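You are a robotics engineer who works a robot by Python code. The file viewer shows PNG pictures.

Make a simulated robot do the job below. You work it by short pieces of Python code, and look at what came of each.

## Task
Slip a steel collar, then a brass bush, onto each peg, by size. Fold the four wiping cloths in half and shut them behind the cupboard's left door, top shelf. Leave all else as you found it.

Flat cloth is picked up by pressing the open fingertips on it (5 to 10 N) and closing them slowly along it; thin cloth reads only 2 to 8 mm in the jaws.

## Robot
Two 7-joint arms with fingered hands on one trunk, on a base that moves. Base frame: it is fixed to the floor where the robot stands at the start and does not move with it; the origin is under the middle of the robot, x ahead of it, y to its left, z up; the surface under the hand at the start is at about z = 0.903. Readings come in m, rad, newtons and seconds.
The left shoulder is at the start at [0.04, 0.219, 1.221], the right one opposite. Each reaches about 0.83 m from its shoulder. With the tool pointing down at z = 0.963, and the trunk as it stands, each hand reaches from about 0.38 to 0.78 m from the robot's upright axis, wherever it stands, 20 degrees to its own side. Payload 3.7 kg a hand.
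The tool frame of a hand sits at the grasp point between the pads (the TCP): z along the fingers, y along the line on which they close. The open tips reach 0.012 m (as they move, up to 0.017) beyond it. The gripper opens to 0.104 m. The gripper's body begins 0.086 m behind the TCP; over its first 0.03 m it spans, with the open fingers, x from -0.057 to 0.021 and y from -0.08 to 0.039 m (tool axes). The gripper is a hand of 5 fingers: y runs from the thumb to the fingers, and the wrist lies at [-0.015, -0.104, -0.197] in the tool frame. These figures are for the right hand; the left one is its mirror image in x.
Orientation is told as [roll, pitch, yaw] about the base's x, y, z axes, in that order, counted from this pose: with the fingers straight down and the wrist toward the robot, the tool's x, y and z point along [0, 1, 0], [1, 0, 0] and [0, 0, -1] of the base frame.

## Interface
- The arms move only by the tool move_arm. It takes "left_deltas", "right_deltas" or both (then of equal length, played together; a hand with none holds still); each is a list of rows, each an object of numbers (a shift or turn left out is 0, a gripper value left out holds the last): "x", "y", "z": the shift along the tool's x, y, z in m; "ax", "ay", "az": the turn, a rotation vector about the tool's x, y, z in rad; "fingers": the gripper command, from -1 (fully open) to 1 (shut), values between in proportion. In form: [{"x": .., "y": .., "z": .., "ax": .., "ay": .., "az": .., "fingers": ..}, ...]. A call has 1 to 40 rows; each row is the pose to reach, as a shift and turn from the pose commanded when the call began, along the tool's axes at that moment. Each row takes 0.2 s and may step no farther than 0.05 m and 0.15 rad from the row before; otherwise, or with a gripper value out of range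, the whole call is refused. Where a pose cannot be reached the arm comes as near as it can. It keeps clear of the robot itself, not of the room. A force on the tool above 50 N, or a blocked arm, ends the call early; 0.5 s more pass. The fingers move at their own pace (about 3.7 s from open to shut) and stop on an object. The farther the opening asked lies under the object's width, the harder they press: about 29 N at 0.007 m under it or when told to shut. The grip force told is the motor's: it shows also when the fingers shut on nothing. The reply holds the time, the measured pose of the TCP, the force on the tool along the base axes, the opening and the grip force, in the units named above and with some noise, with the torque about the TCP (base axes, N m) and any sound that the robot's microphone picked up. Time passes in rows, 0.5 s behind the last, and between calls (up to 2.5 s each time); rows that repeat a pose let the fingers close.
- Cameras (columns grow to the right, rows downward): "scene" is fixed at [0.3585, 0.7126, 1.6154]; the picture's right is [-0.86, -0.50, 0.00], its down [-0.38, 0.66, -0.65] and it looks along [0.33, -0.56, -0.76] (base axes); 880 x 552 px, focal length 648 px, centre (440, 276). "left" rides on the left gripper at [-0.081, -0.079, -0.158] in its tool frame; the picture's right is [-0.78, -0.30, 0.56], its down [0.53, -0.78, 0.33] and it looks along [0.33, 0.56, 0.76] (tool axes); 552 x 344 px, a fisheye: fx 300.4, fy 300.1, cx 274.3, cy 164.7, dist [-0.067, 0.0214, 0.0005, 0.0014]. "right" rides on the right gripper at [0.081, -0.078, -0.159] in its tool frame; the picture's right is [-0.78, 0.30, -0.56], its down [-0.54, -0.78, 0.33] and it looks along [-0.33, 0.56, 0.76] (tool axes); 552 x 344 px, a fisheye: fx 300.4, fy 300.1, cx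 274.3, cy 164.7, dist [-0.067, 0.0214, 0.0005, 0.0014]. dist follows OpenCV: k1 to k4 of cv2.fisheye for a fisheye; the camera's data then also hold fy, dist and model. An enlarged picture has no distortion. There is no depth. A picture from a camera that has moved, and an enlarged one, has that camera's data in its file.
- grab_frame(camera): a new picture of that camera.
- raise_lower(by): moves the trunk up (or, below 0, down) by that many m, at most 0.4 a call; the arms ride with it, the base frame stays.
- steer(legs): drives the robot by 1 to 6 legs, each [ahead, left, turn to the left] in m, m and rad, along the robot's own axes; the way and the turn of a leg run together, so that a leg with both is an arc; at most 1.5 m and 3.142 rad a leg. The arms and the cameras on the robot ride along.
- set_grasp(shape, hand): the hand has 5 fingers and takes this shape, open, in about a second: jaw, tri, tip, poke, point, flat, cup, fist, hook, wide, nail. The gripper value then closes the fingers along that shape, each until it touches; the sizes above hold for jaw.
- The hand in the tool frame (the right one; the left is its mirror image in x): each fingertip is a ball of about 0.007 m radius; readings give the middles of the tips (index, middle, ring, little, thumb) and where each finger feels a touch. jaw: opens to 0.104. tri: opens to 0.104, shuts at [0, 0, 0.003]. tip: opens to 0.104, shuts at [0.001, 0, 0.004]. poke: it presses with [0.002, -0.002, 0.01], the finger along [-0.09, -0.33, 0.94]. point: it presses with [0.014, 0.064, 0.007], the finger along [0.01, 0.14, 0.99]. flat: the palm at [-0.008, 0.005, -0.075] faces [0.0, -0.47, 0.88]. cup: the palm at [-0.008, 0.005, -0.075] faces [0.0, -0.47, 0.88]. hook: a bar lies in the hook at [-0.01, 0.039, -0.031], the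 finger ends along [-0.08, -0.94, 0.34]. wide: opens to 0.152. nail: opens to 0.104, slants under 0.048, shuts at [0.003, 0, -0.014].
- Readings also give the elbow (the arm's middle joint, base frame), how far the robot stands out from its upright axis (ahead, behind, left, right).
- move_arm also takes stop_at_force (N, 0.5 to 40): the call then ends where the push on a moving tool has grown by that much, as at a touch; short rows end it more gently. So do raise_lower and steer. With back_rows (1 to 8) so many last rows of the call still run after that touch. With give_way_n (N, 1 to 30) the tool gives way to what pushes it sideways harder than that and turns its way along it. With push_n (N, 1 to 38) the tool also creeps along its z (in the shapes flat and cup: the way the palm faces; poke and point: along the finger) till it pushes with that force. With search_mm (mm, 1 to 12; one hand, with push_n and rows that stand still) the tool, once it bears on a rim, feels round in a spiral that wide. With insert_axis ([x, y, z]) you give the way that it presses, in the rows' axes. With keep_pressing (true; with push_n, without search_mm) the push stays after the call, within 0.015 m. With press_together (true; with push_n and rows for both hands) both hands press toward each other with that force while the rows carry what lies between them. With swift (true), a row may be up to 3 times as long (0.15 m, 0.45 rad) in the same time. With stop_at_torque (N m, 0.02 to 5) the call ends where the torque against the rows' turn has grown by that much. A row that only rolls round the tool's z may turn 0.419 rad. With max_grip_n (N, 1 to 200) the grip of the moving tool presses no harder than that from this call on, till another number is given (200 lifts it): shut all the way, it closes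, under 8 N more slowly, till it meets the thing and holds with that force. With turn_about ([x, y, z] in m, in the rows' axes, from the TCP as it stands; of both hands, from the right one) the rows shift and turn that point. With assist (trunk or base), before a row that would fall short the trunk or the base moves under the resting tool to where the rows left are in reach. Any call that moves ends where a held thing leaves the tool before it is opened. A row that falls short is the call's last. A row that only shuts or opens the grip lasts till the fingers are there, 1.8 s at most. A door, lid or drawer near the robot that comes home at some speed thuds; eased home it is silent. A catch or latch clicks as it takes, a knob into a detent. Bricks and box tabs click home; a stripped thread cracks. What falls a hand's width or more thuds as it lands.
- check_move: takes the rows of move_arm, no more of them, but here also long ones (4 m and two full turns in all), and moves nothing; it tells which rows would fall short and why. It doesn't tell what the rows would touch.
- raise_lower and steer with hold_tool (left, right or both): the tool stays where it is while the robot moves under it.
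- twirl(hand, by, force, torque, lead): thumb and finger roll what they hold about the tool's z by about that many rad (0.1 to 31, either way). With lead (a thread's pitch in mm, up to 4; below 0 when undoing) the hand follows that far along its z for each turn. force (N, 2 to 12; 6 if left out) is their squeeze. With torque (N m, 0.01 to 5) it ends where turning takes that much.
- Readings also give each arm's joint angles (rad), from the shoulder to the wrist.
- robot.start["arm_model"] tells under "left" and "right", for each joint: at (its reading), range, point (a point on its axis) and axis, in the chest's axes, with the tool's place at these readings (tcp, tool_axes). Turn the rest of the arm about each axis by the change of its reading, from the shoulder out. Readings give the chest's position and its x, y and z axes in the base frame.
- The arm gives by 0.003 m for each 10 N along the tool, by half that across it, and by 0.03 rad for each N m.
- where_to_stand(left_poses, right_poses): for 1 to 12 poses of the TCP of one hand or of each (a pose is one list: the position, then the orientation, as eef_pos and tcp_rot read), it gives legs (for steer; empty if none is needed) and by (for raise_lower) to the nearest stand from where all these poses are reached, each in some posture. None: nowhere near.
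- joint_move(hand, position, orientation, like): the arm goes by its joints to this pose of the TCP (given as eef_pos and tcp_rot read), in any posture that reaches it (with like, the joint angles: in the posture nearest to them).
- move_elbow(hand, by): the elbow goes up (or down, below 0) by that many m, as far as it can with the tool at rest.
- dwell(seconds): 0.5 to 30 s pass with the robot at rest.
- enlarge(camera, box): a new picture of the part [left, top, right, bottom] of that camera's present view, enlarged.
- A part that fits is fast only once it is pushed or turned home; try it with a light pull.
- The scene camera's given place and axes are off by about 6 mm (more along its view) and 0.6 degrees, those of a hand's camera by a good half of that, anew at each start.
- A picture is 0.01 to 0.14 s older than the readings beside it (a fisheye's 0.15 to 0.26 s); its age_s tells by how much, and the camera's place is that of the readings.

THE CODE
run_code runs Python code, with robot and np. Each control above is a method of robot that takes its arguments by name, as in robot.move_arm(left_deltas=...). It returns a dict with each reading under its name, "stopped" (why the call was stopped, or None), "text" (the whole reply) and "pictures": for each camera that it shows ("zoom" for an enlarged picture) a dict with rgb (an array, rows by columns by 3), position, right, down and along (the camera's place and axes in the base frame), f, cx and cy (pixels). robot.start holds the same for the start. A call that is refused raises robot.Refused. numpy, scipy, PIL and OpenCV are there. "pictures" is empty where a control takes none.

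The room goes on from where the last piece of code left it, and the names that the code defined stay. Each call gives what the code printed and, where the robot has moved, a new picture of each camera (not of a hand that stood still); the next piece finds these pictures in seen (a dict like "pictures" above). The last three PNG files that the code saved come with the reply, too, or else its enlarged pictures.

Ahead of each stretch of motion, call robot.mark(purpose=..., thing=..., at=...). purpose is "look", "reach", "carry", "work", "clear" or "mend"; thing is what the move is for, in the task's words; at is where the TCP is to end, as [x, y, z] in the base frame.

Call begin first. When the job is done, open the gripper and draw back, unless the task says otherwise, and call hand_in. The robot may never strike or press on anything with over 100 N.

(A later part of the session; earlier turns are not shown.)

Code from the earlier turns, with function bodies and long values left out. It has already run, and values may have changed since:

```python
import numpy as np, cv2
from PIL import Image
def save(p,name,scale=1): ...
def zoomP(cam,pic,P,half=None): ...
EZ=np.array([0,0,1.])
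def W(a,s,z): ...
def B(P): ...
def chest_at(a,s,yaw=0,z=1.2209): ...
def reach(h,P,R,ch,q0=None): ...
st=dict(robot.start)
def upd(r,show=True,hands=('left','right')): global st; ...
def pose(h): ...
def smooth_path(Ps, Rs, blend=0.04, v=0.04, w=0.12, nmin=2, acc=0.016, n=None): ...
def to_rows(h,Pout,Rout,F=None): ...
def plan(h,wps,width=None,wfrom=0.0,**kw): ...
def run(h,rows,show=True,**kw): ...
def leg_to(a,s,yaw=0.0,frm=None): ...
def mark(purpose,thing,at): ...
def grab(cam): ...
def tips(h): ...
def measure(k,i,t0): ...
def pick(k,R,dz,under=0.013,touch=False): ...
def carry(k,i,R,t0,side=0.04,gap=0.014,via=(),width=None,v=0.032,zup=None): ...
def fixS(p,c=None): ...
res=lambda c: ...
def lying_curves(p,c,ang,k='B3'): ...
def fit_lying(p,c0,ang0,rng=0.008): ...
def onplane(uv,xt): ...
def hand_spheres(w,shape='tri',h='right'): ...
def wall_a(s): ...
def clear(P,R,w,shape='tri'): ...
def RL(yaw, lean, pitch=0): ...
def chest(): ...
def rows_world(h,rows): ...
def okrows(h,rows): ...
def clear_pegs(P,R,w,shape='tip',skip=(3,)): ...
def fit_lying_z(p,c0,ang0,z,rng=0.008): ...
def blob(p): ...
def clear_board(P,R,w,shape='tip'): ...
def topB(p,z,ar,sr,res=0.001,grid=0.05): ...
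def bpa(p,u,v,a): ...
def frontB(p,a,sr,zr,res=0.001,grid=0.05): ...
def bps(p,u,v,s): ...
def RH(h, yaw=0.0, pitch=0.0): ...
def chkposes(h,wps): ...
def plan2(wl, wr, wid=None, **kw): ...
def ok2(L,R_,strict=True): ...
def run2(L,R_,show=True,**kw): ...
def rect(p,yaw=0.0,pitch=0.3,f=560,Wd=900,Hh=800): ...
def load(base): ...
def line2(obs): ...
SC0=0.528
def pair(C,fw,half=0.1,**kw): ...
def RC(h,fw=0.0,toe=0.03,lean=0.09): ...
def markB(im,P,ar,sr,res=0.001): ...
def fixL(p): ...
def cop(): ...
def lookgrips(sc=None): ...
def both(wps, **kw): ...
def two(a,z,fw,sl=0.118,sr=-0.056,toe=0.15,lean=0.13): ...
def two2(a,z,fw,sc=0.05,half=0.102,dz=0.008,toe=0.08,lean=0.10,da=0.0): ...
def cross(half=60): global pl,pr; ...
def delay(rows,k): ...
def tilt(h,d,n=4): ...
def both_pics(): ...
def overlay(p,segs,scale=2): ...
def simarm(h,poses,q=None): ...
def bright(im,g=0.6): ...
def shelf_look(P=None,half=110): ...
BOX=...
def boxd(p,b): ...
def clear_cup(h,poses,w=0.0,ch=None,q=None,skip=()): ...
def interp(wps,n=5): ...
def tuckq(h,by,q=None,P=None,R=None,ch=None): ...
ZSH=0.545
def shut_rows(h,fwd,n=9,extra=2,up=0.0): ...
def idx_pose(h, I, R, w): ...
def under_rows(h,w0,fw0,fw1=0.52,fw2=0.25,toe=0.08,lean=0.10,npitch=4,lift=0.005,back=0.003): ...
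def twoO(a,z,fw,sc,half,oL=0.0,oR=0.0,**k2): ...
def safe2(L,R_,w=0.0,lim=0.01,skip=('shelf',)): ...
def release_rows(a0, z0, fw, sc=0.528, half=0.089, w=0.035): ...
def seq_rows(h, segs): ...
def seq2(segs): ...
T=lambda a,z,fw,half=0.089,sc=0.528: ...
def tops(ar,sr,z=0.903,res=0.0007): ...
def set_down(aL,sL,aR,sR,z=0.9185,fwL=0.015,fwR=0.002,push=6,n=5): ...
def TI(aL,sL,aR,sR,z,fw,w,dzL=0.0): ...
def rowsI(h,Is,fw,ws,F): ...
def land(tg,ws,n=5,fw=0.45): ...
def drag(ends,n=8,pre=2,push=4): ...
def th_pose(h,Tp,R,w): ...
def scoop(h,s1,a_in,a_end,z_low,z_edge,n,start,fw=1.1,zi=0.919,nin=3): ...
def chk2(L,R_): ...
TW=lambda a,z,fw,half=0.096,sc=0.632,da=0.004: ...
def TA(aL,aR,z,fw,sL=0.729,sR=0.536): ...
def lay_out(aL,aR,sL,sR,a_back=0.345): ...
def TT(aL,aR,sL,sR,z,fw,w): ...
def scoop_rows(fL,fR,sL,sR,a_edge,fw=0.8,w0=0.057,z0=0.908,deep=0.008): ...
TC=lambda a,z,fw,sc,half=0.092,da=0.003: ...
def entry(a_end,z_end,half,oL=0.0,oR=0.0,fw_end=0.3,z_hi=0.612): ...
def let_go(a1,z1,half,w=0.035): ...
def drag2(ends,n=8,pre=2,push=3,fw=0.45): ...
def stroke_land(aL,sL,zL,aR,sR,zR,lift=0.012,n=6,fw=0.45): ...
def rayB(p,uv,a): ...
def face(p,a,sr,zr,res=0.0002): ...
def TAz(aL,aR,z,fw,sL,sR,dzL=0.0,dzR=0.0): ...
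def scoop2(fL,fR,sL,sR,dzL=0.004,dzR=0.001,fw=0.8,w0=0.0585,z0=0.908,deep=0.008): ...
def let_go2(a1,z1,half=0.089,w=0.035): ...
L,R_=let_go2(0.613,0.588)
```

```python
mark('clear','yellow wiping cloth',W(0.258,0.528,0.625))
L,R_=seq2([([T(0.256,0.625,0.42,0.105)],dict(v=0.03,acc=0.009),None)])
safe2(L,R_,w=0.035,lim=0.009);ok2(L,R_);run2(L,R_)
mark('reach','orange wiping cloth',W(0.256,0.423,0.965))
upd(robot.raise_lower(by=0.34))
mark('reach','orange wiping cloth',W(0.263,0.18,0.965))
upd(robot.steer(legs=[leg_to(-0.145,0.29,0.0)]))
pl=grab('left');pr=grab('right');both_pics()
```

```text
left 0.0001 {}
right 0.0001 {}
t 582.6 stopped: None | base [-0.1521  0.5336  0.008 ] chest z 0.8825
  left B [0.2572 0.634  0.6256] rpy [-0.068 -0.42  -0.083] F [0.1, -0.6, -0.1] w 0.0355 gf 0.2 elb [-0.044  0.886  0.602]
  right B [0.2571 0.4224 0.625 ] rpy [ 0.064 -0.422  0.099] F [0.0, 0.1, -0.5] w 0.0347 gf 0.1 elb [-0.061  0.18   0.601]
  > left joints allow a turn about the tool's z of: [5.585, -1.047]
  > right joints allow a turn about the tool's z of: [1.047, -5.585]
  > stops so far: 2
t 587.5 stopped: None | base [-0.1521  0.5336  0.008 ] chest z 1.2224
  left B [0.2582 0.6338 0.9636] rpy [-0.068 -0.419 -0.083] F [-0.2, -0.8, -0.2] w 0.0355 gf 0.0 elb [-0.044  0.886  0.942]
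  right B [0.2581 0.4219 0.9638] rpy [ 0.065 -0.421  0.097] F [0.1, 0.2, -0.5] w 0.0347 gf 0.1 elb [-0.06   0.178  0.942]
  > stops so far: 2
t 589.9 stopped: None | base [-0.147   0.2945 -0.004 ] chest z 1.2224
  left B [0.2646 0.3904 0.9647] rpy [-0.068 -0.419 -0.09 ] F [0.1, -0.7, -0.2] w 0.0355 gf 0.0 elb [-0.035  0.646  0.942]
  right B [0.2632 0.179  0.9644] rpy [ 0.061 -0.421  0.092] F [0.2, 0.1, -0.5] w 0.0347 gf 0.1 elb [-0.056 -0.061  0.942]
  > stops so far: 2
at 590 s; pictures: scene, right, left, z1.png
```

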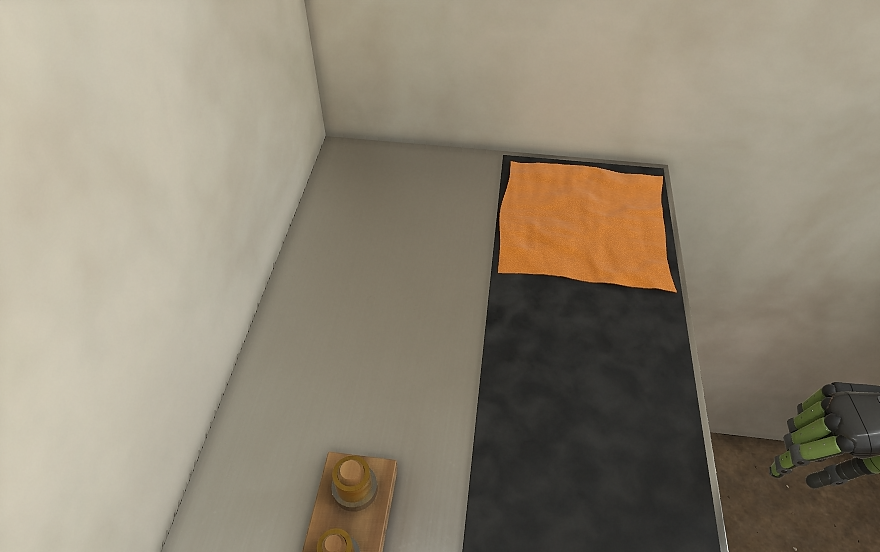

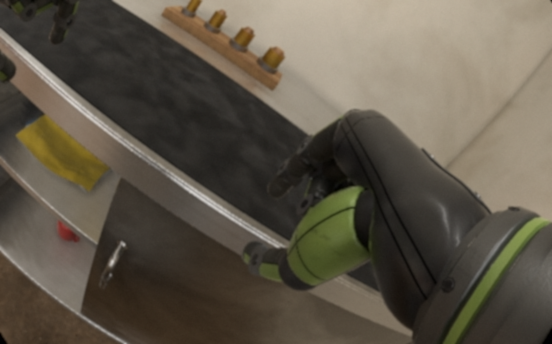

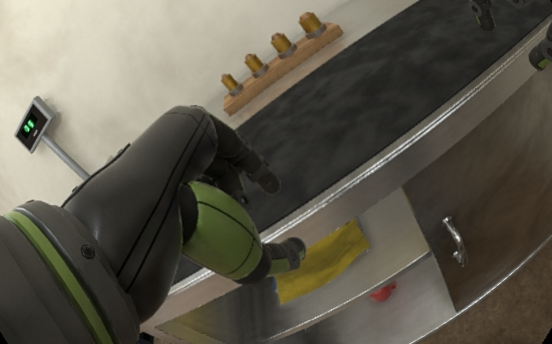

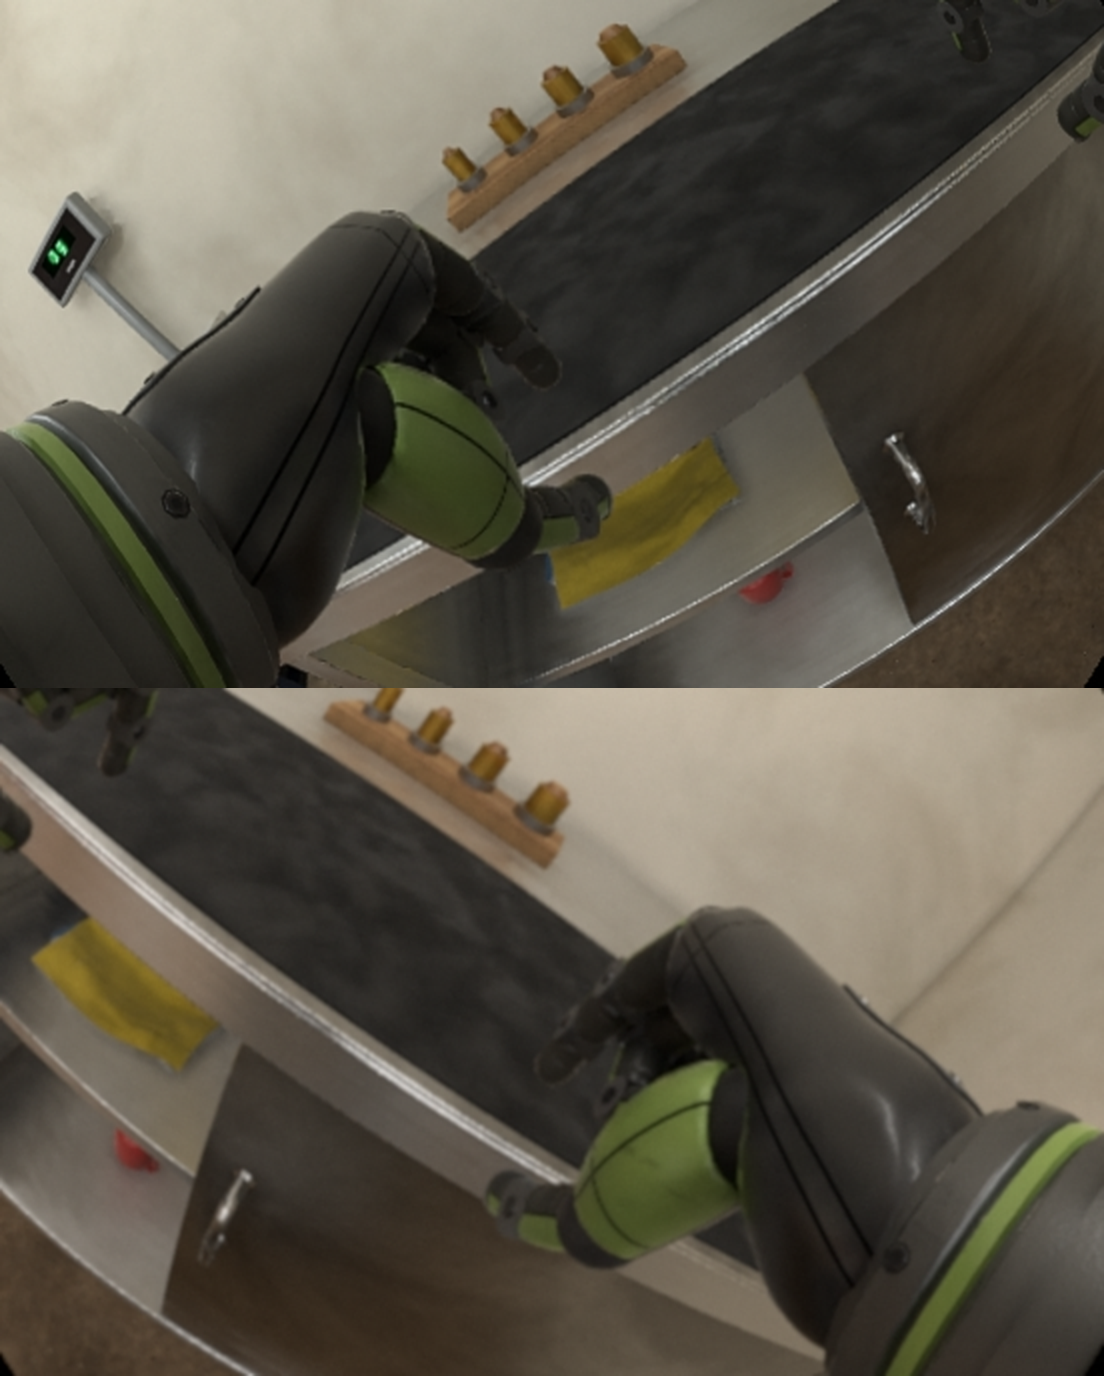

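```python
RF=RC('right',0,0.0,0.05)
mark('reach','orange wiping cloth',W(0.472,-0.137,0.925))
rows=seq_rows('right',[([(W(0.385,0.01,0.985),RC('right',0.18,0.03,0.08)),(W(0.465,-0.125,0.965),RF),(W(0.472,-0.137,0.926),RF)],dict(v=0.036,acc=0.009,blend=0.03),0.104)])
print(len(rows));okrows('right',rows)
upd(robot.move_arm(right_deltas=rows),hands=('right',))
print(B(tips('right')[0]).round(4),B(tips('right')[4]).round(4))
ps=grab('scene');z_=zoomP('scene',ps,W(0.47,-0.15,0.91),130);save(z_,'z2.png')
```

```text
16
t 594.0 stopped: None | base [-0.147   0.2945 -0.004 ] chest z 1.2221
  right B [ 0.4713 -0.1362  0.9272] rpy [ 0.051 -0.002  0.01 ] F [0.2, 0.0, 0.0] w 0.1018 gf 0.0 elb [ 0.079 -0.126  1.066]
  > right joints allow a turn about the tool's z of: [1.745, -0.698]
  > stops so far: 2
[ 0.5292 -0.1355  0.9255] [ 0.4104 -0.1366  0.9254]
at 594 s; pictures: scene, right, z2.png
```

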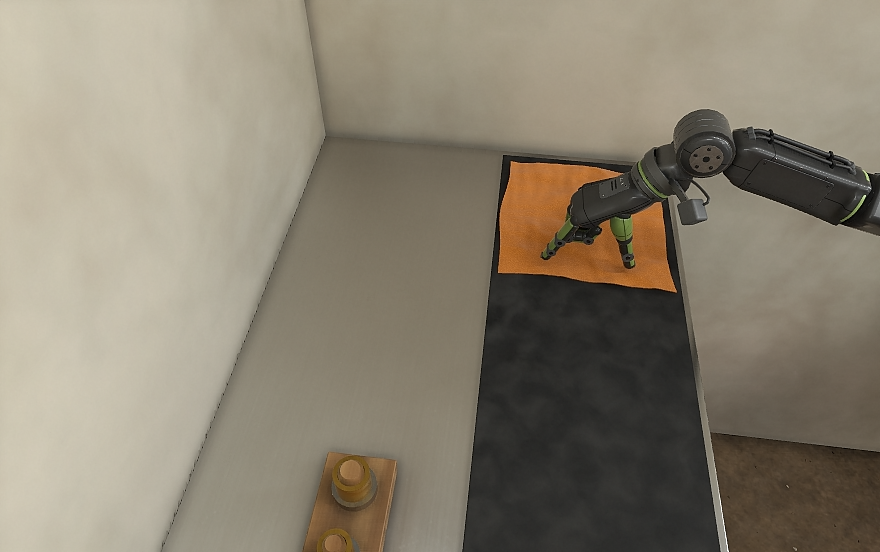

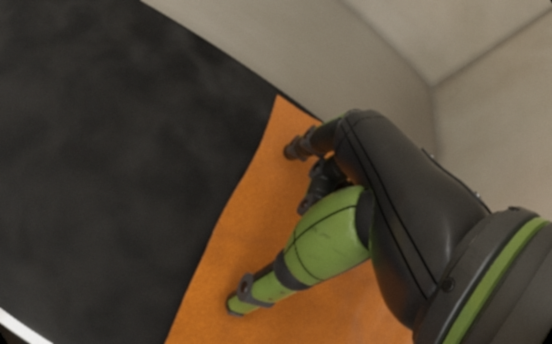

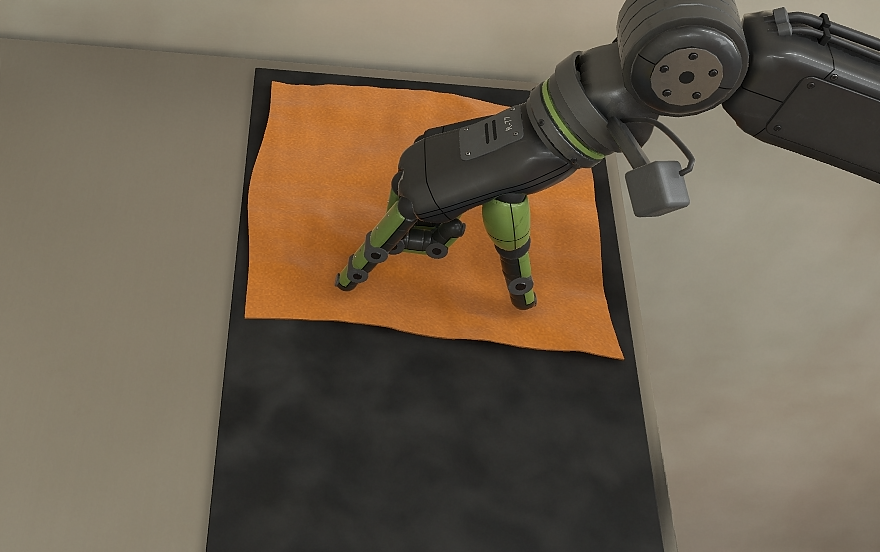

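```python
mark('work','orange wiping cloth',W(0.47,-0.02,0.91))
rows=plan('right',[(W(0.472,-0.135,0.9115),RF)],n=2,nmin=2)
run('right',rows)
P0,R0=pose('right');d=W(0.470,-0.025,P0[2])-P0
ts=[0]*4+list((1-np.cos(np.pi*np.arange(1,9)/8))/2)
rows=to_rows('right',[P0+d*t for t in ts],[R0]*len(ts));okrows('right',rows)
run('right',rows,push_n=11)
print(B(tips('right')[0]).round(4),B(tips('right')[4]).round(4))
ps=grab('scene');z_=zoomP('scene',ps,W(0.47,-0.12,0.91),150);save(z_,'z2.png')
```

```text
t 594.8 stopped: None | base [-0.147   0.2945 -0.004 ] chest z 1.2222
  right B [ 0.4719 -0.135   0.9125] rpy [0.052 0.    0.01 ] F [0.8, 0.0, 2.2] w 0.1018 gf 0.2 elb [ 0.079 -0.123  1.061]
  > right joints allow a turn about the tool's z of: [1.745, -0.698]
  > stops so far: 2
t 597.7 stopped: None | base [-0.1471  0.2946 -0.004 ] chest z 1.2226
  right B [ 0.471  -0.0269  0.909 ] rpy [ 0.047 -0.011  0.001] F [1.5, -4.0, 8.8] w 0.1026 gf 0.0 elb [ 0.083 -0.093  1.033]
  > right_touch: [-, -, -, -, [-0.0014, -0.0623, 0.0063]]
  > right joints allow a turn about the tool's z of: [1.92, -1.222]
  > stops so far: 2
[ 0.5311 -0.0265  0.9088] [ 0.4081 -0.0277  0.9089]
at 598 s; pictures: scene, right, z2.png
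```

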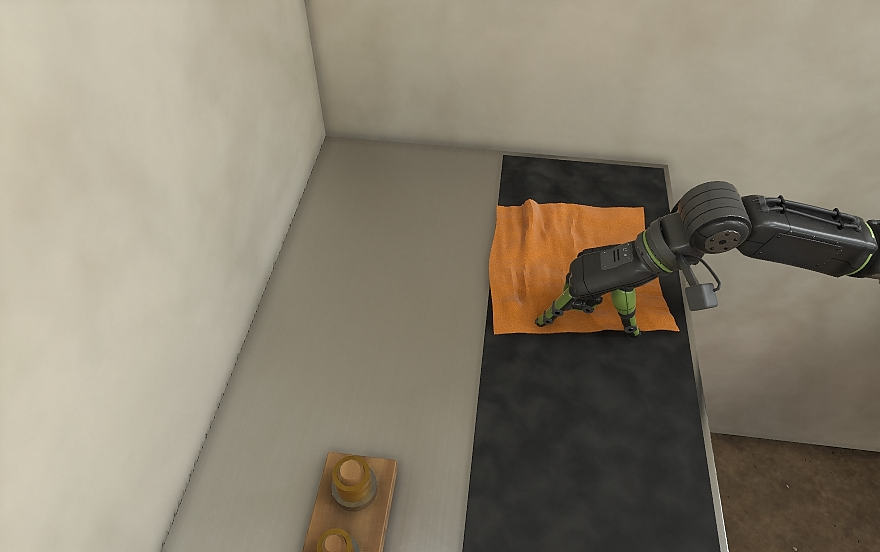

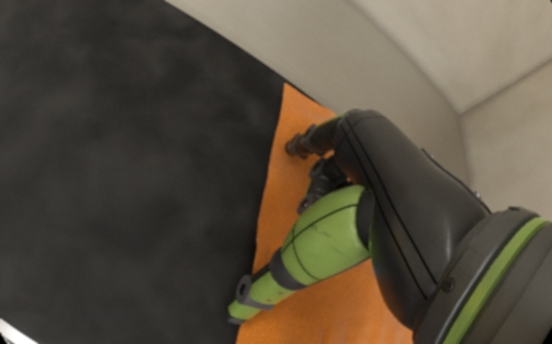

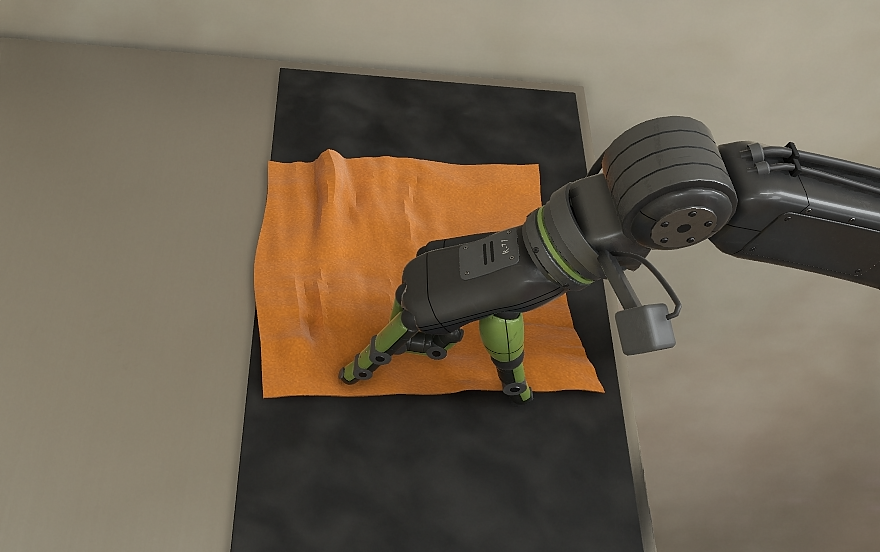

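```python
Image.fromarray(topB(fixS(z_),0.904,(0.28,0.68),(-0.36,0.06),0.0005)).save('z2.png')
pr=grab('right');b_=zoomP('right',pr,tips('right')[4],50);c_=zoomP('right',pr,tips('right')[0],50)
Image.fromarray(np.hstack([b_['rgb'],c_['rgb']])).save('z3.png')
```

```text
at 598 s; pictures: z2.png, z3.png
```

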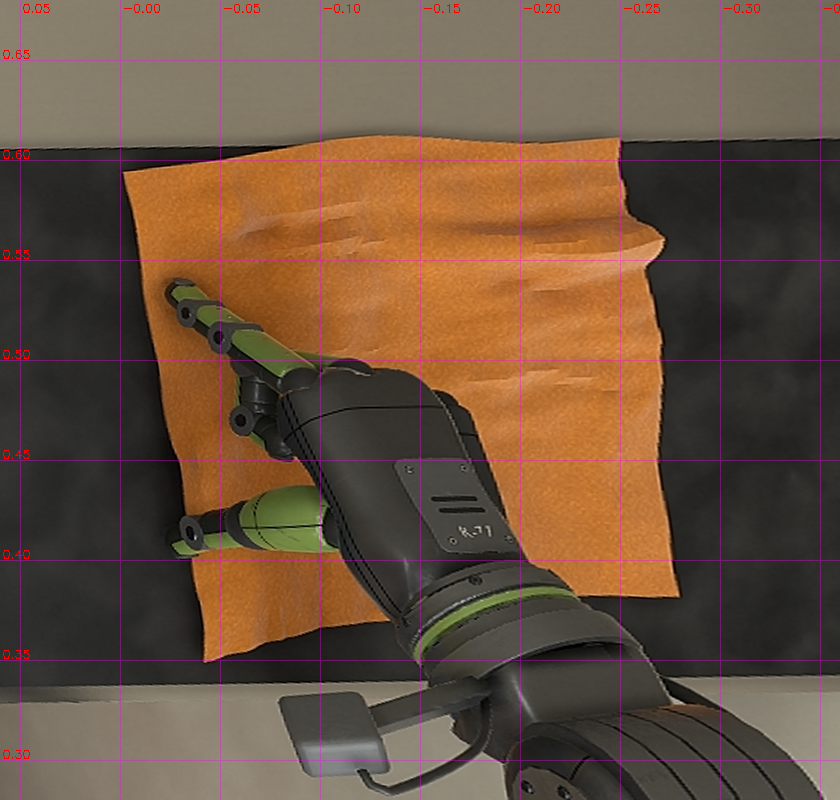

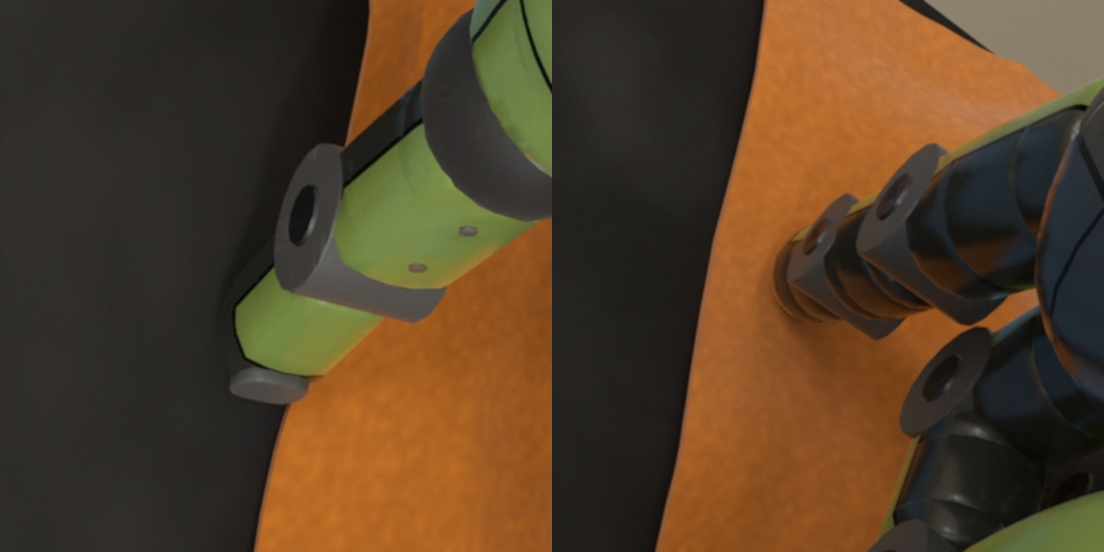

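```python
mark('work','orange wiping cloth',W(0.40,0.195,0.918))
w=st['right_grip_width'];RI=RC('right',-0.13,0.0,0.05)
I0=tips('right')[0];P0,R0=pose('right')
rows=seq_rows('right',[([(P0+0.016*EZ+W(-0.008,-0.002,0),RC('right',-0.04,0,0.05)),(idx_pose('right',W(0.47,-0.053,0.924),RI,w),RI),(idx_pose('right',W(0.466,-0.054,0.9085),RI,w),RI)],dict(v=0.022,acc=0.01,blend=0.012),None)])
print(len(rows));okrows('right',rows);run('right',rows)
print(B(tips('right')[0]).round(4),B(tips('right')[4]).round(4))
I0=tips('right')[0];P0,R0=pose('right');d=W(0.457,0.195,I0[2])-I0
Po,Ro,ss,c=smooth_path([P0,P0+d],[R0,R0],v=0.02,acc=0.005)
rows=to_rows('right',[P0]*3+list(Po),[R0]*(3+len(Po)));print(len(rows));okrows('right',rows)
run('right',rows,push_n=6.5)
print(B(tips('right')[0]).round(4),B(tips('right')[4]).round(4))
ps=grab('scene');Image.fromarray(topB(fixS(ps),0.904,(0.28,0.68),(-0.12,0.28),0.0005)).save('z2.png')
```

```text
7
t 599.6 stopped: None | base [-0.147   0.2945 -0.004 ] chest z 1.2226
  right B [ 0.4077 -0.0533  0.9178] rpy [0.052 0.133 0.019] F [0.1, 1.5, 3.8] w 0.0991 gf 0.0 elb [ 0.053 -0.125  1.038]
  > right joints allow a turn about the tool's z of: [1.396, -1.396]
  > stops so far: 2
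[ 0.4664 -0.0506  0.9076] [ 0.3486 -0.0546  0.9244]
20
t 604.1 stopped: None | base [-0.147   0.2945 -0.004 ] chest z 1.2224
  right B [0.3997 0.1894 0.9186] rpy [0.049 0.129 0.012] F [3.8, -3.4, 6.8] w 0.0913 gf 0.0 elb [ 0.11  -0.     1.005]
  > right joints allow a turn about the tool's z of: [0.873, -1.92]
  > stops so far: 2
[0.4498 0.1906 0.9073] [0.3405 0.1884 0.925 ]
at 605 s; pictures: scene, right, z2.png
```

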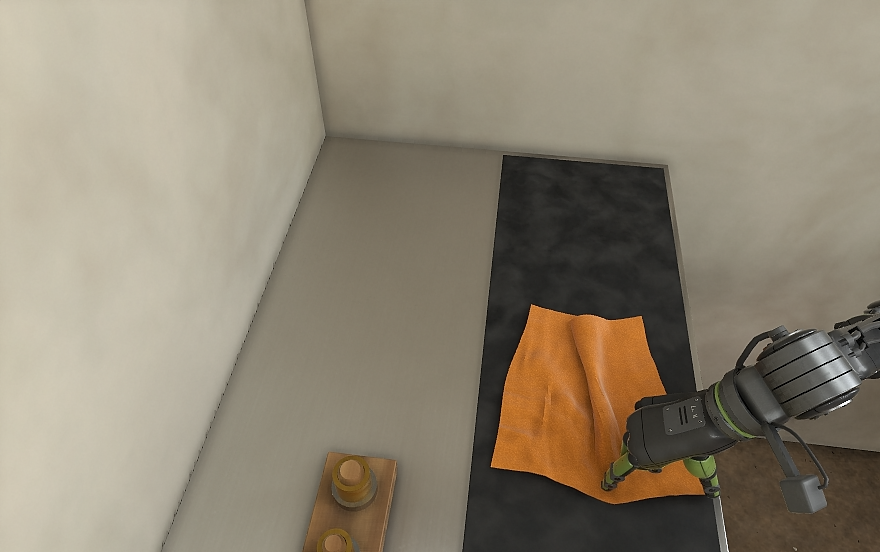

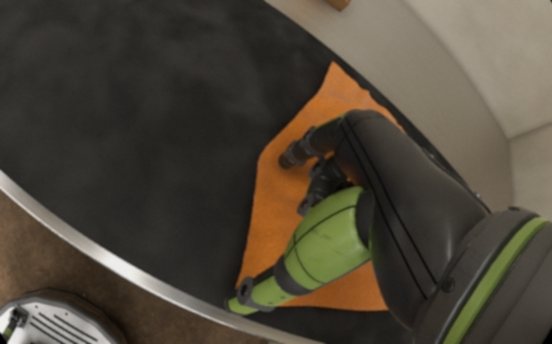

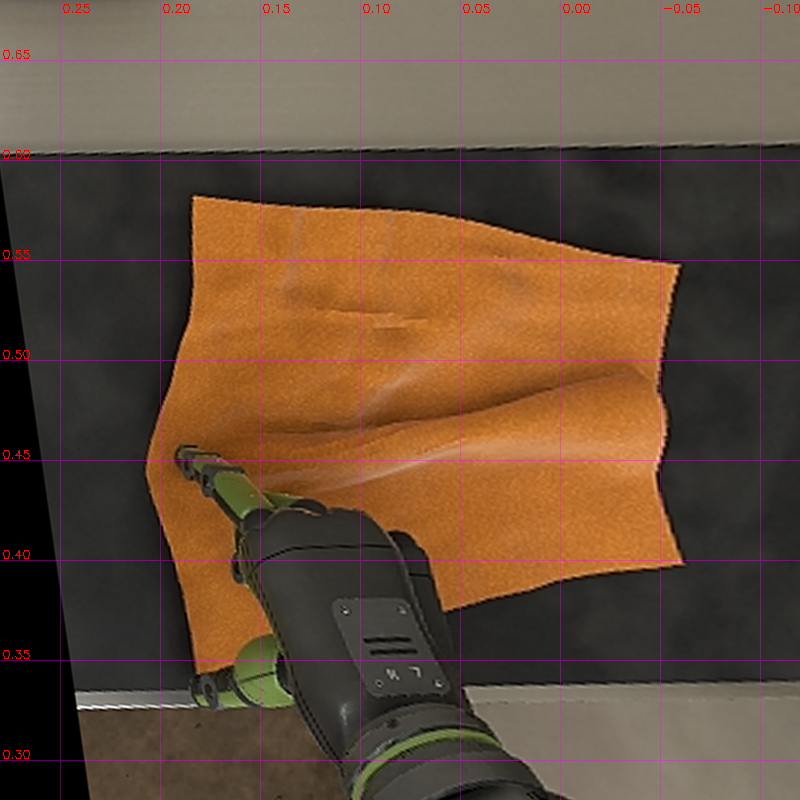

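```python
mark('reach','orange wiping cloth',W(0.37,0.067,0.94))
fw=-0.1
RL_=RC('left',fw,0.08,0.10);RR_=RC('right',fw,0.08,0.10)
PL,RL0=pose('left');PR,RR0=pose('right')
w1=(PL+W(0.004,-0.004,0.002),RL0),(PR+W(0,-0.006,0.03),RR0)
w2=(W(0.32,0.26,0.972),RC('left',0.12,0.08,0.10)),(idx_pose('right',W(0.44,0.04,0.955),RR_,0.078),RR_)
w3=TI(0.394,0.163,0.436,-0.028,0.932,fw,0.078,dzL=0.003)
L,R_=seq2([([w1,w2,w3],dict(v=0.028,acc=0.008,blend=0.025),0.078)])
for q in R_[:2]: q.pop('fingers',None)
print(len(L));ok2(L,R_);run2(L,R_)
for h in ('left','right'): print(h,B(tips(h)[0]).round(4),B(tips(h)[4]).round(4))
pl=grab('left');pr=grab('right');both_pics();tops((0.28,0.64),(-0.12,0.26),z=0.904)
```

```text
13
t 608.4 stopped: None | base [-0.147   0.2945 -0.004 ] chest z 1.2214
  left B [0.3484 0.1673 0.9426] rpy [-0.104  0.103 -0.072] F [0.0, -0.7, -0.3] w 0.0776 gf 0.1 elb [0.153 0.462 1.046]
  right B [ 0.3902 -0.0315  0.9355] rpy [0.115 0.113 0.103] F [0.2, 0.0, -0.2] w 0.0796 gf 0.0 elb [ 0.044 -0.125  1.029]
  > left joints allow a turn about the tool's z of: [2.094, -0.524]
  > right joints allow a turn about the tool's z of: [1.222, -1.571]
  > stops so far: 2
left [0.3936 0.1634 0.9342] [0.3014 0.1707 0.9445]
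right [ 0.4352 -0.0261  0.9268] [ 0.3432 -0.036   0.9381]
at 608 s; pictures: scene, right, left, z1.png, z2.png
```

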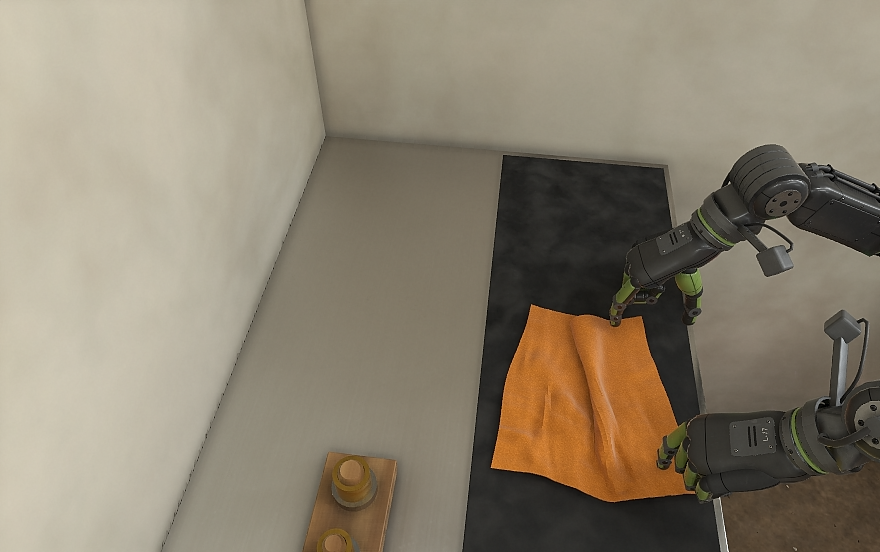

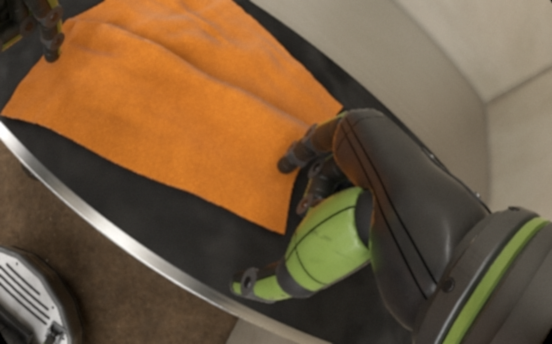

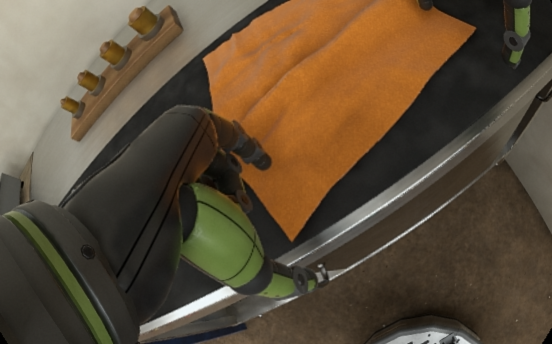

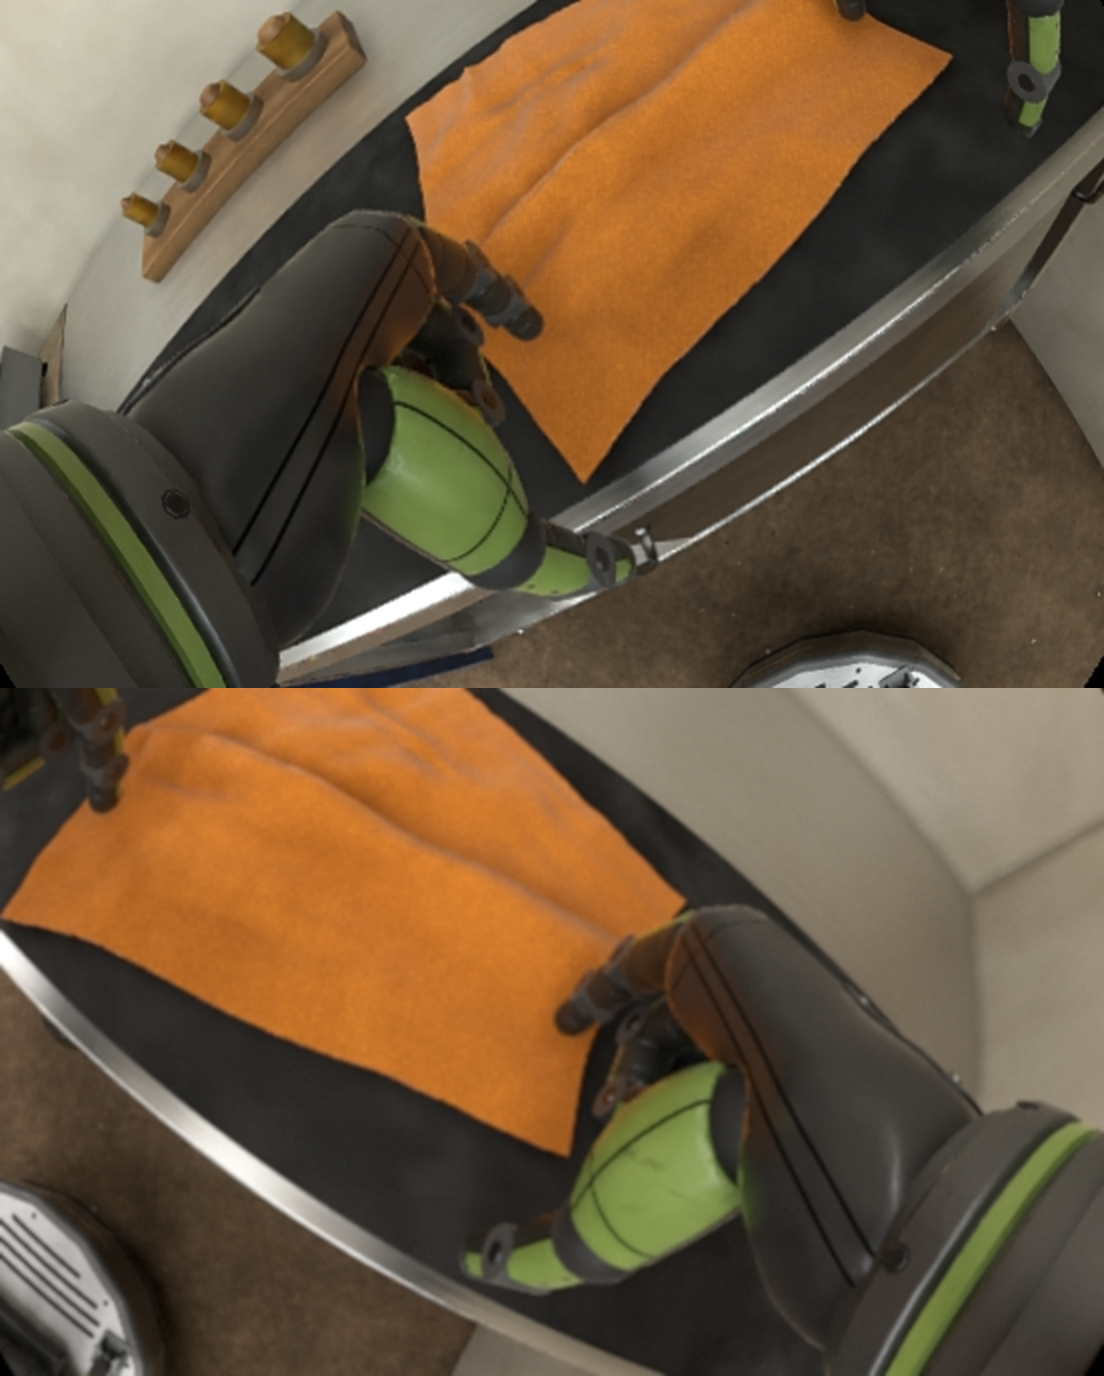

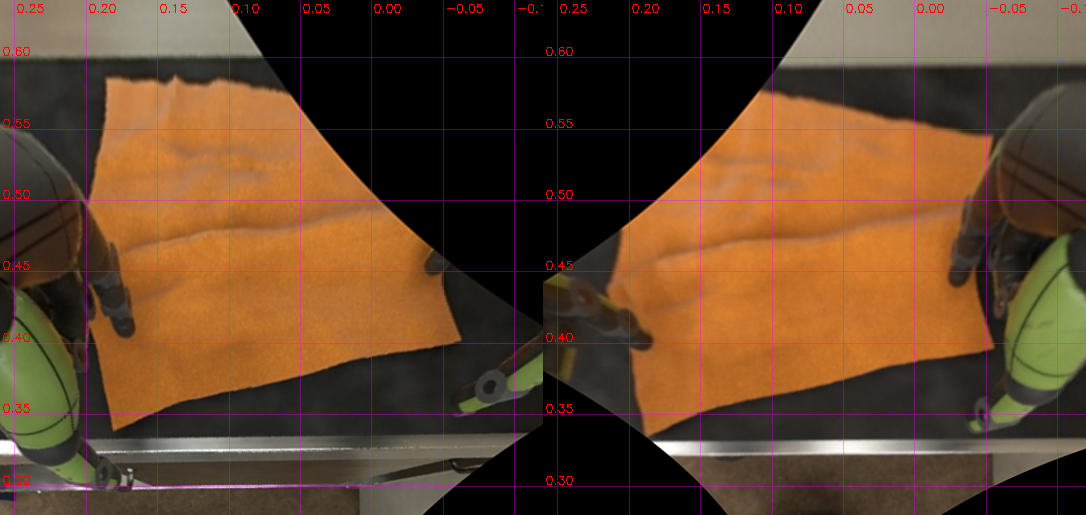

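```python
mark('work','orange wiping cloth',W(0.29,0.065,0.915))
L,R_=land([W(0.394,0.163,0.9125),W(0.436,-0.019,0.9085)],[0.0776,0.0796],n=3,fw=fw)
for q in L+R_: q.pop('fingers',None)
ok2(L,R_);run2(L,R_)
for h in ('left','right'): print(h,B(tips(h)[0]).round(4),B(tips(h)[4]).round(4))
r=drag2([(0.337,0.159),(0.334,-0.028)],pre=3,n=11,push=6,fw=fw)
for h in ('left','right'): print(h,B(tips(h)[0]).round(4),B(tips(h)[4]).round(4))
pl=grab('left');pr=grab('right');both_pics()
ps=grab('scene');Image.fromarray(topB(fixS(ps),0.904,(0.24,0.64),(-0.12,0.28),0.0005)).save('z2.png')
```

```text
t 609.5 stopped: None | base [-0.147   0.2945 -0.004 ] chest z 1.2217
  left B [0.3476 0.1667 0.9209] rpy [-0.11   0.098 -0.067] F [0.1, -0.7, -0.1] w 0.0776 gf 0.1 elb [0.156 0.474 1.05 ]
  right B [ 0.3897 -0.025   0.9172] rpy [0.101 0.098 0.085] F [0.4, -0.6, 1.9] w 0.0792 gf 0.0 elb [ 0.036 -0.121  1.02 ]
  > left joints allow a turn about the tool's z of: [2.094, -0.698]
  > right joints allow a turn about the tool's z of: [1.222, -1.745]
  > stops so far: 2
left [0.3929 0.1629 0.9128] [0.3005 0.1698 0.9226]
right [ 0.4349 -0.0205  0.9092] [ 0.3426 -0.0287  0.919 ]
t 612.6 stopped: None | base [-0.147   0.2945 -0.004 ] chest z 1.2219
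  left B [0.2962 0.1626 0.9179] rpy [-0.117  0.08  -0.064] F [4.2, 1.3, 6.7] w 0.076 gf 0.0 elb [0.143 0.478 1.029]
  right B [ 0.2919 -0.0307  0.9158] rpy [0.104 0.08  0.087] F [4.4, 2.5, 6.7] w 0.0784 gf 0.1 elb [-0.056 -0.16   1.017]
  > left joints allow a turn about the tool's z of: [2.618, -1.047]
  > right joints allow a turn about the tool's z of: [1.047, -3.316]
  > stops so far: 2
left [0.3416 0.1589 0.9106] [0.2491 0.1655 0.9188]
right [ 0.3372 -0.026   0.9086] [ 0.2448 -0.0345  0.9168]
at 613 s; pictures: scene, right, left, z1.png, z2.png
```

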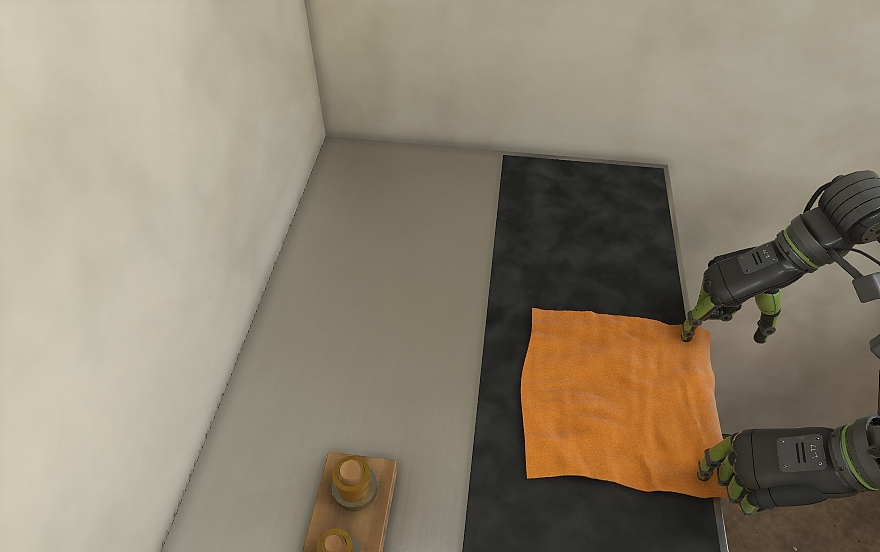

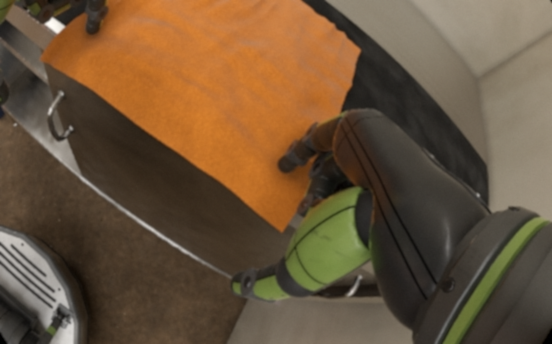

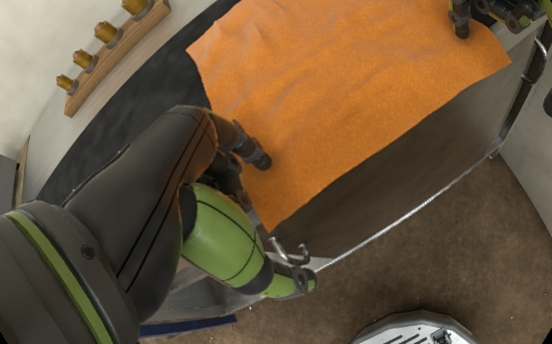

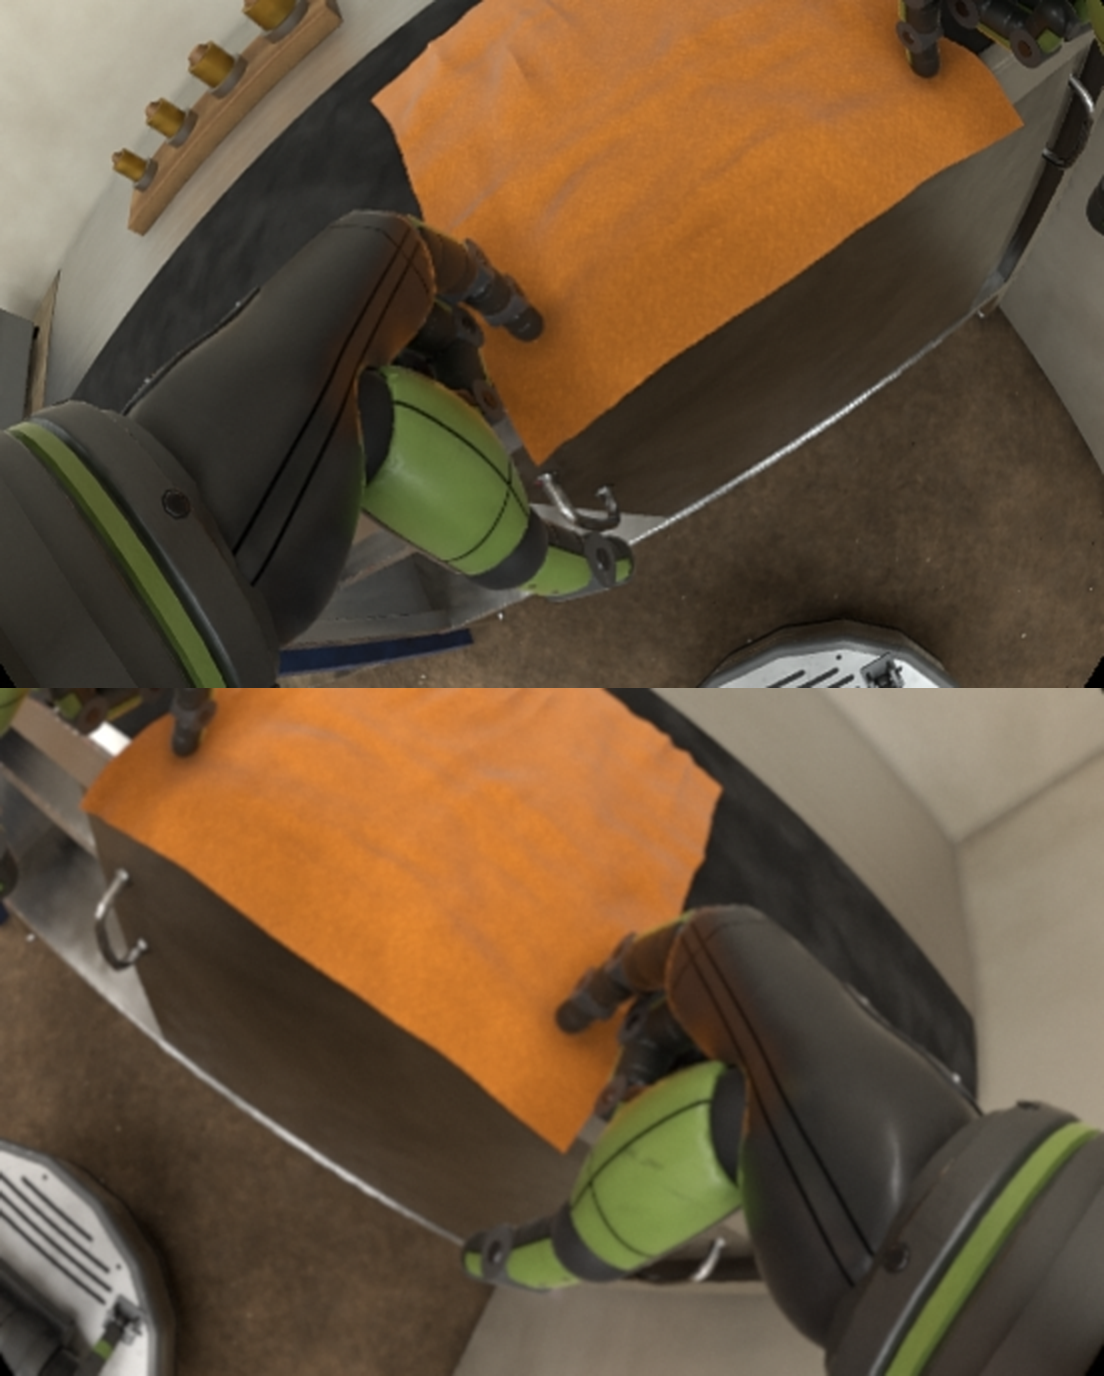

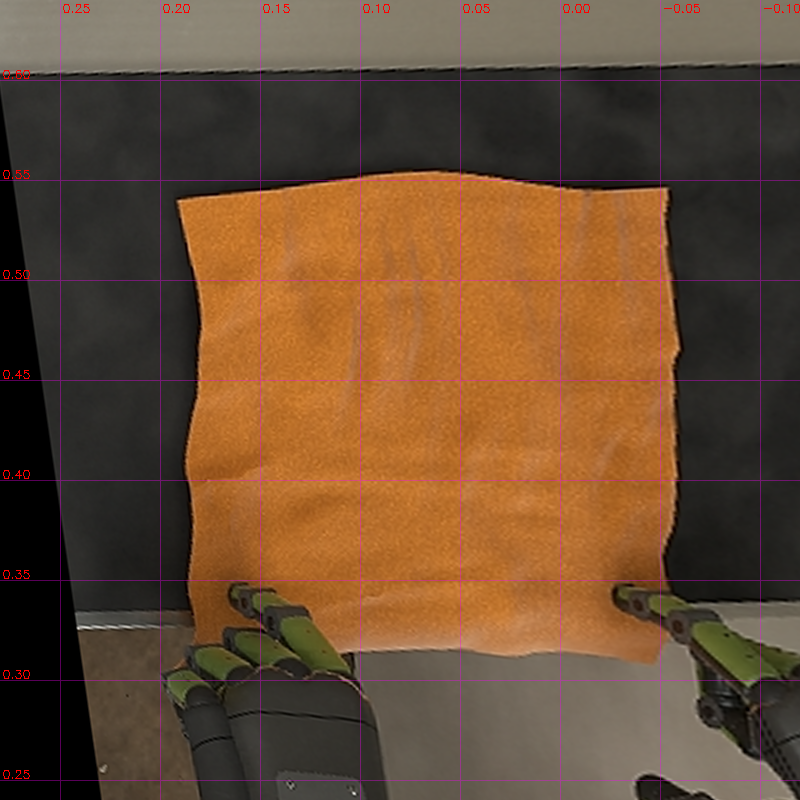

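```python
mark('reach','orange wiping cloth',W(0.294,0.066,0.888))
L,R_=seq2([([TI(0.343,0.159,0.340,-0.026,0.928,0.02,0.078,dzL=0.003),TI(0.336,0.156,0.335,-0.023,0.934,0.55,0.078,dzL=0.002),TT(0.279,0.279,0.160,-0.028,0.853,1.1,0.078)],dict(v=0.02,acc=0.008,blend=0.01),None)])
print(len(L))
for h,rows in (('left',L),):
    for P,R in rows_world(h,rows):
        print(h,B(P+R@np.array([0,0.0465,0.0035])).round(3),B(P+R@np.array([0,-0.0465,0.003])).round(3))
ok2(L,R_);run2(L,R_)
for h in ('left','right'): print(h,B(tips(h)[0]).round(4),B(tips(h)[4]).round(4))
cross(60);both_pics()
a_=zoomP('left',pl,W(0.305,0.155,0.885),65);b_=zoomP('right',pr,W(0.305,-0.023,0.885),65)
Image.fromarray(np.hstack([face(a_,0.3,(0.105,0.205),(0.845,0.935)),face(b_,0.3,(-0.075,0.025),(0.845,0.935))])).save('z2.png')
```

```text
13
left [0.342 0.159 0.915] [0.25  0.165 0.921]
left [0.343 0.16  0.927] [0.25  0.166 0.927]
left [0.343 0.159 0.932] [0.251 0.166 0.922]
left [0.342 0.159 0.933] [0.251 0.165 0.913]
left [0.34  0.158 0.934] [0.253 0.165 0.904]
left [0.338 0.157 0.935] [0.255 0.164 0.895]
left [0.336 0.157 0.936] [0.257 0.163 0.887]
left [0.334 0.156 0.937] [0.261 0.163 0.879]
left [0.331 0.155 0.937] [0.266 0.162 0.871]
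left [0.328 0.154 0.937] [0.27  0.161 0.864]
left [0.324 0.154 0.936] [0.275 0.161 0.858]
left [0.322 0.153 0.936] [0.278 0.16  0.854]
left [0.322 0.153 0.935] [0.279 0.16  0.853]
t 616.4 stopped: None | base [-0.147   0.2945 -0.004 ] chest z 1.2221
  left B [0.2925 0.1574 0.8927] rpy [ 0.063 -1.079 -0.175] F [0.1, -0.7, -0.3] w 0.0757 gf 0.1 elb [0.09  0.483 0.975]
  right B [ 0.294  -0.0247  0.8912] rpy [-0.045 -1.073  0.174] F [-0.1, -0.5, -1.0] w 0.0788 gf 0.1 elb [-0.206 -0.099  0.977]
  > left joints allow a turn about the tool's z of: [2.443, -0.349]
  > right joints allow a turn about the tool's z of: [0.698, -3.84]
  > stops so far: 2
left [0.3171 0.153  0.9315] [0.2732 0.1613 0.8498]
right [ 0.3188 -0.0203  0.9299] [ 0.2743 -0.0283  0.8484]
at 616 s; pictures: scene, right, left, z3.png, z1.png, z2.png
```

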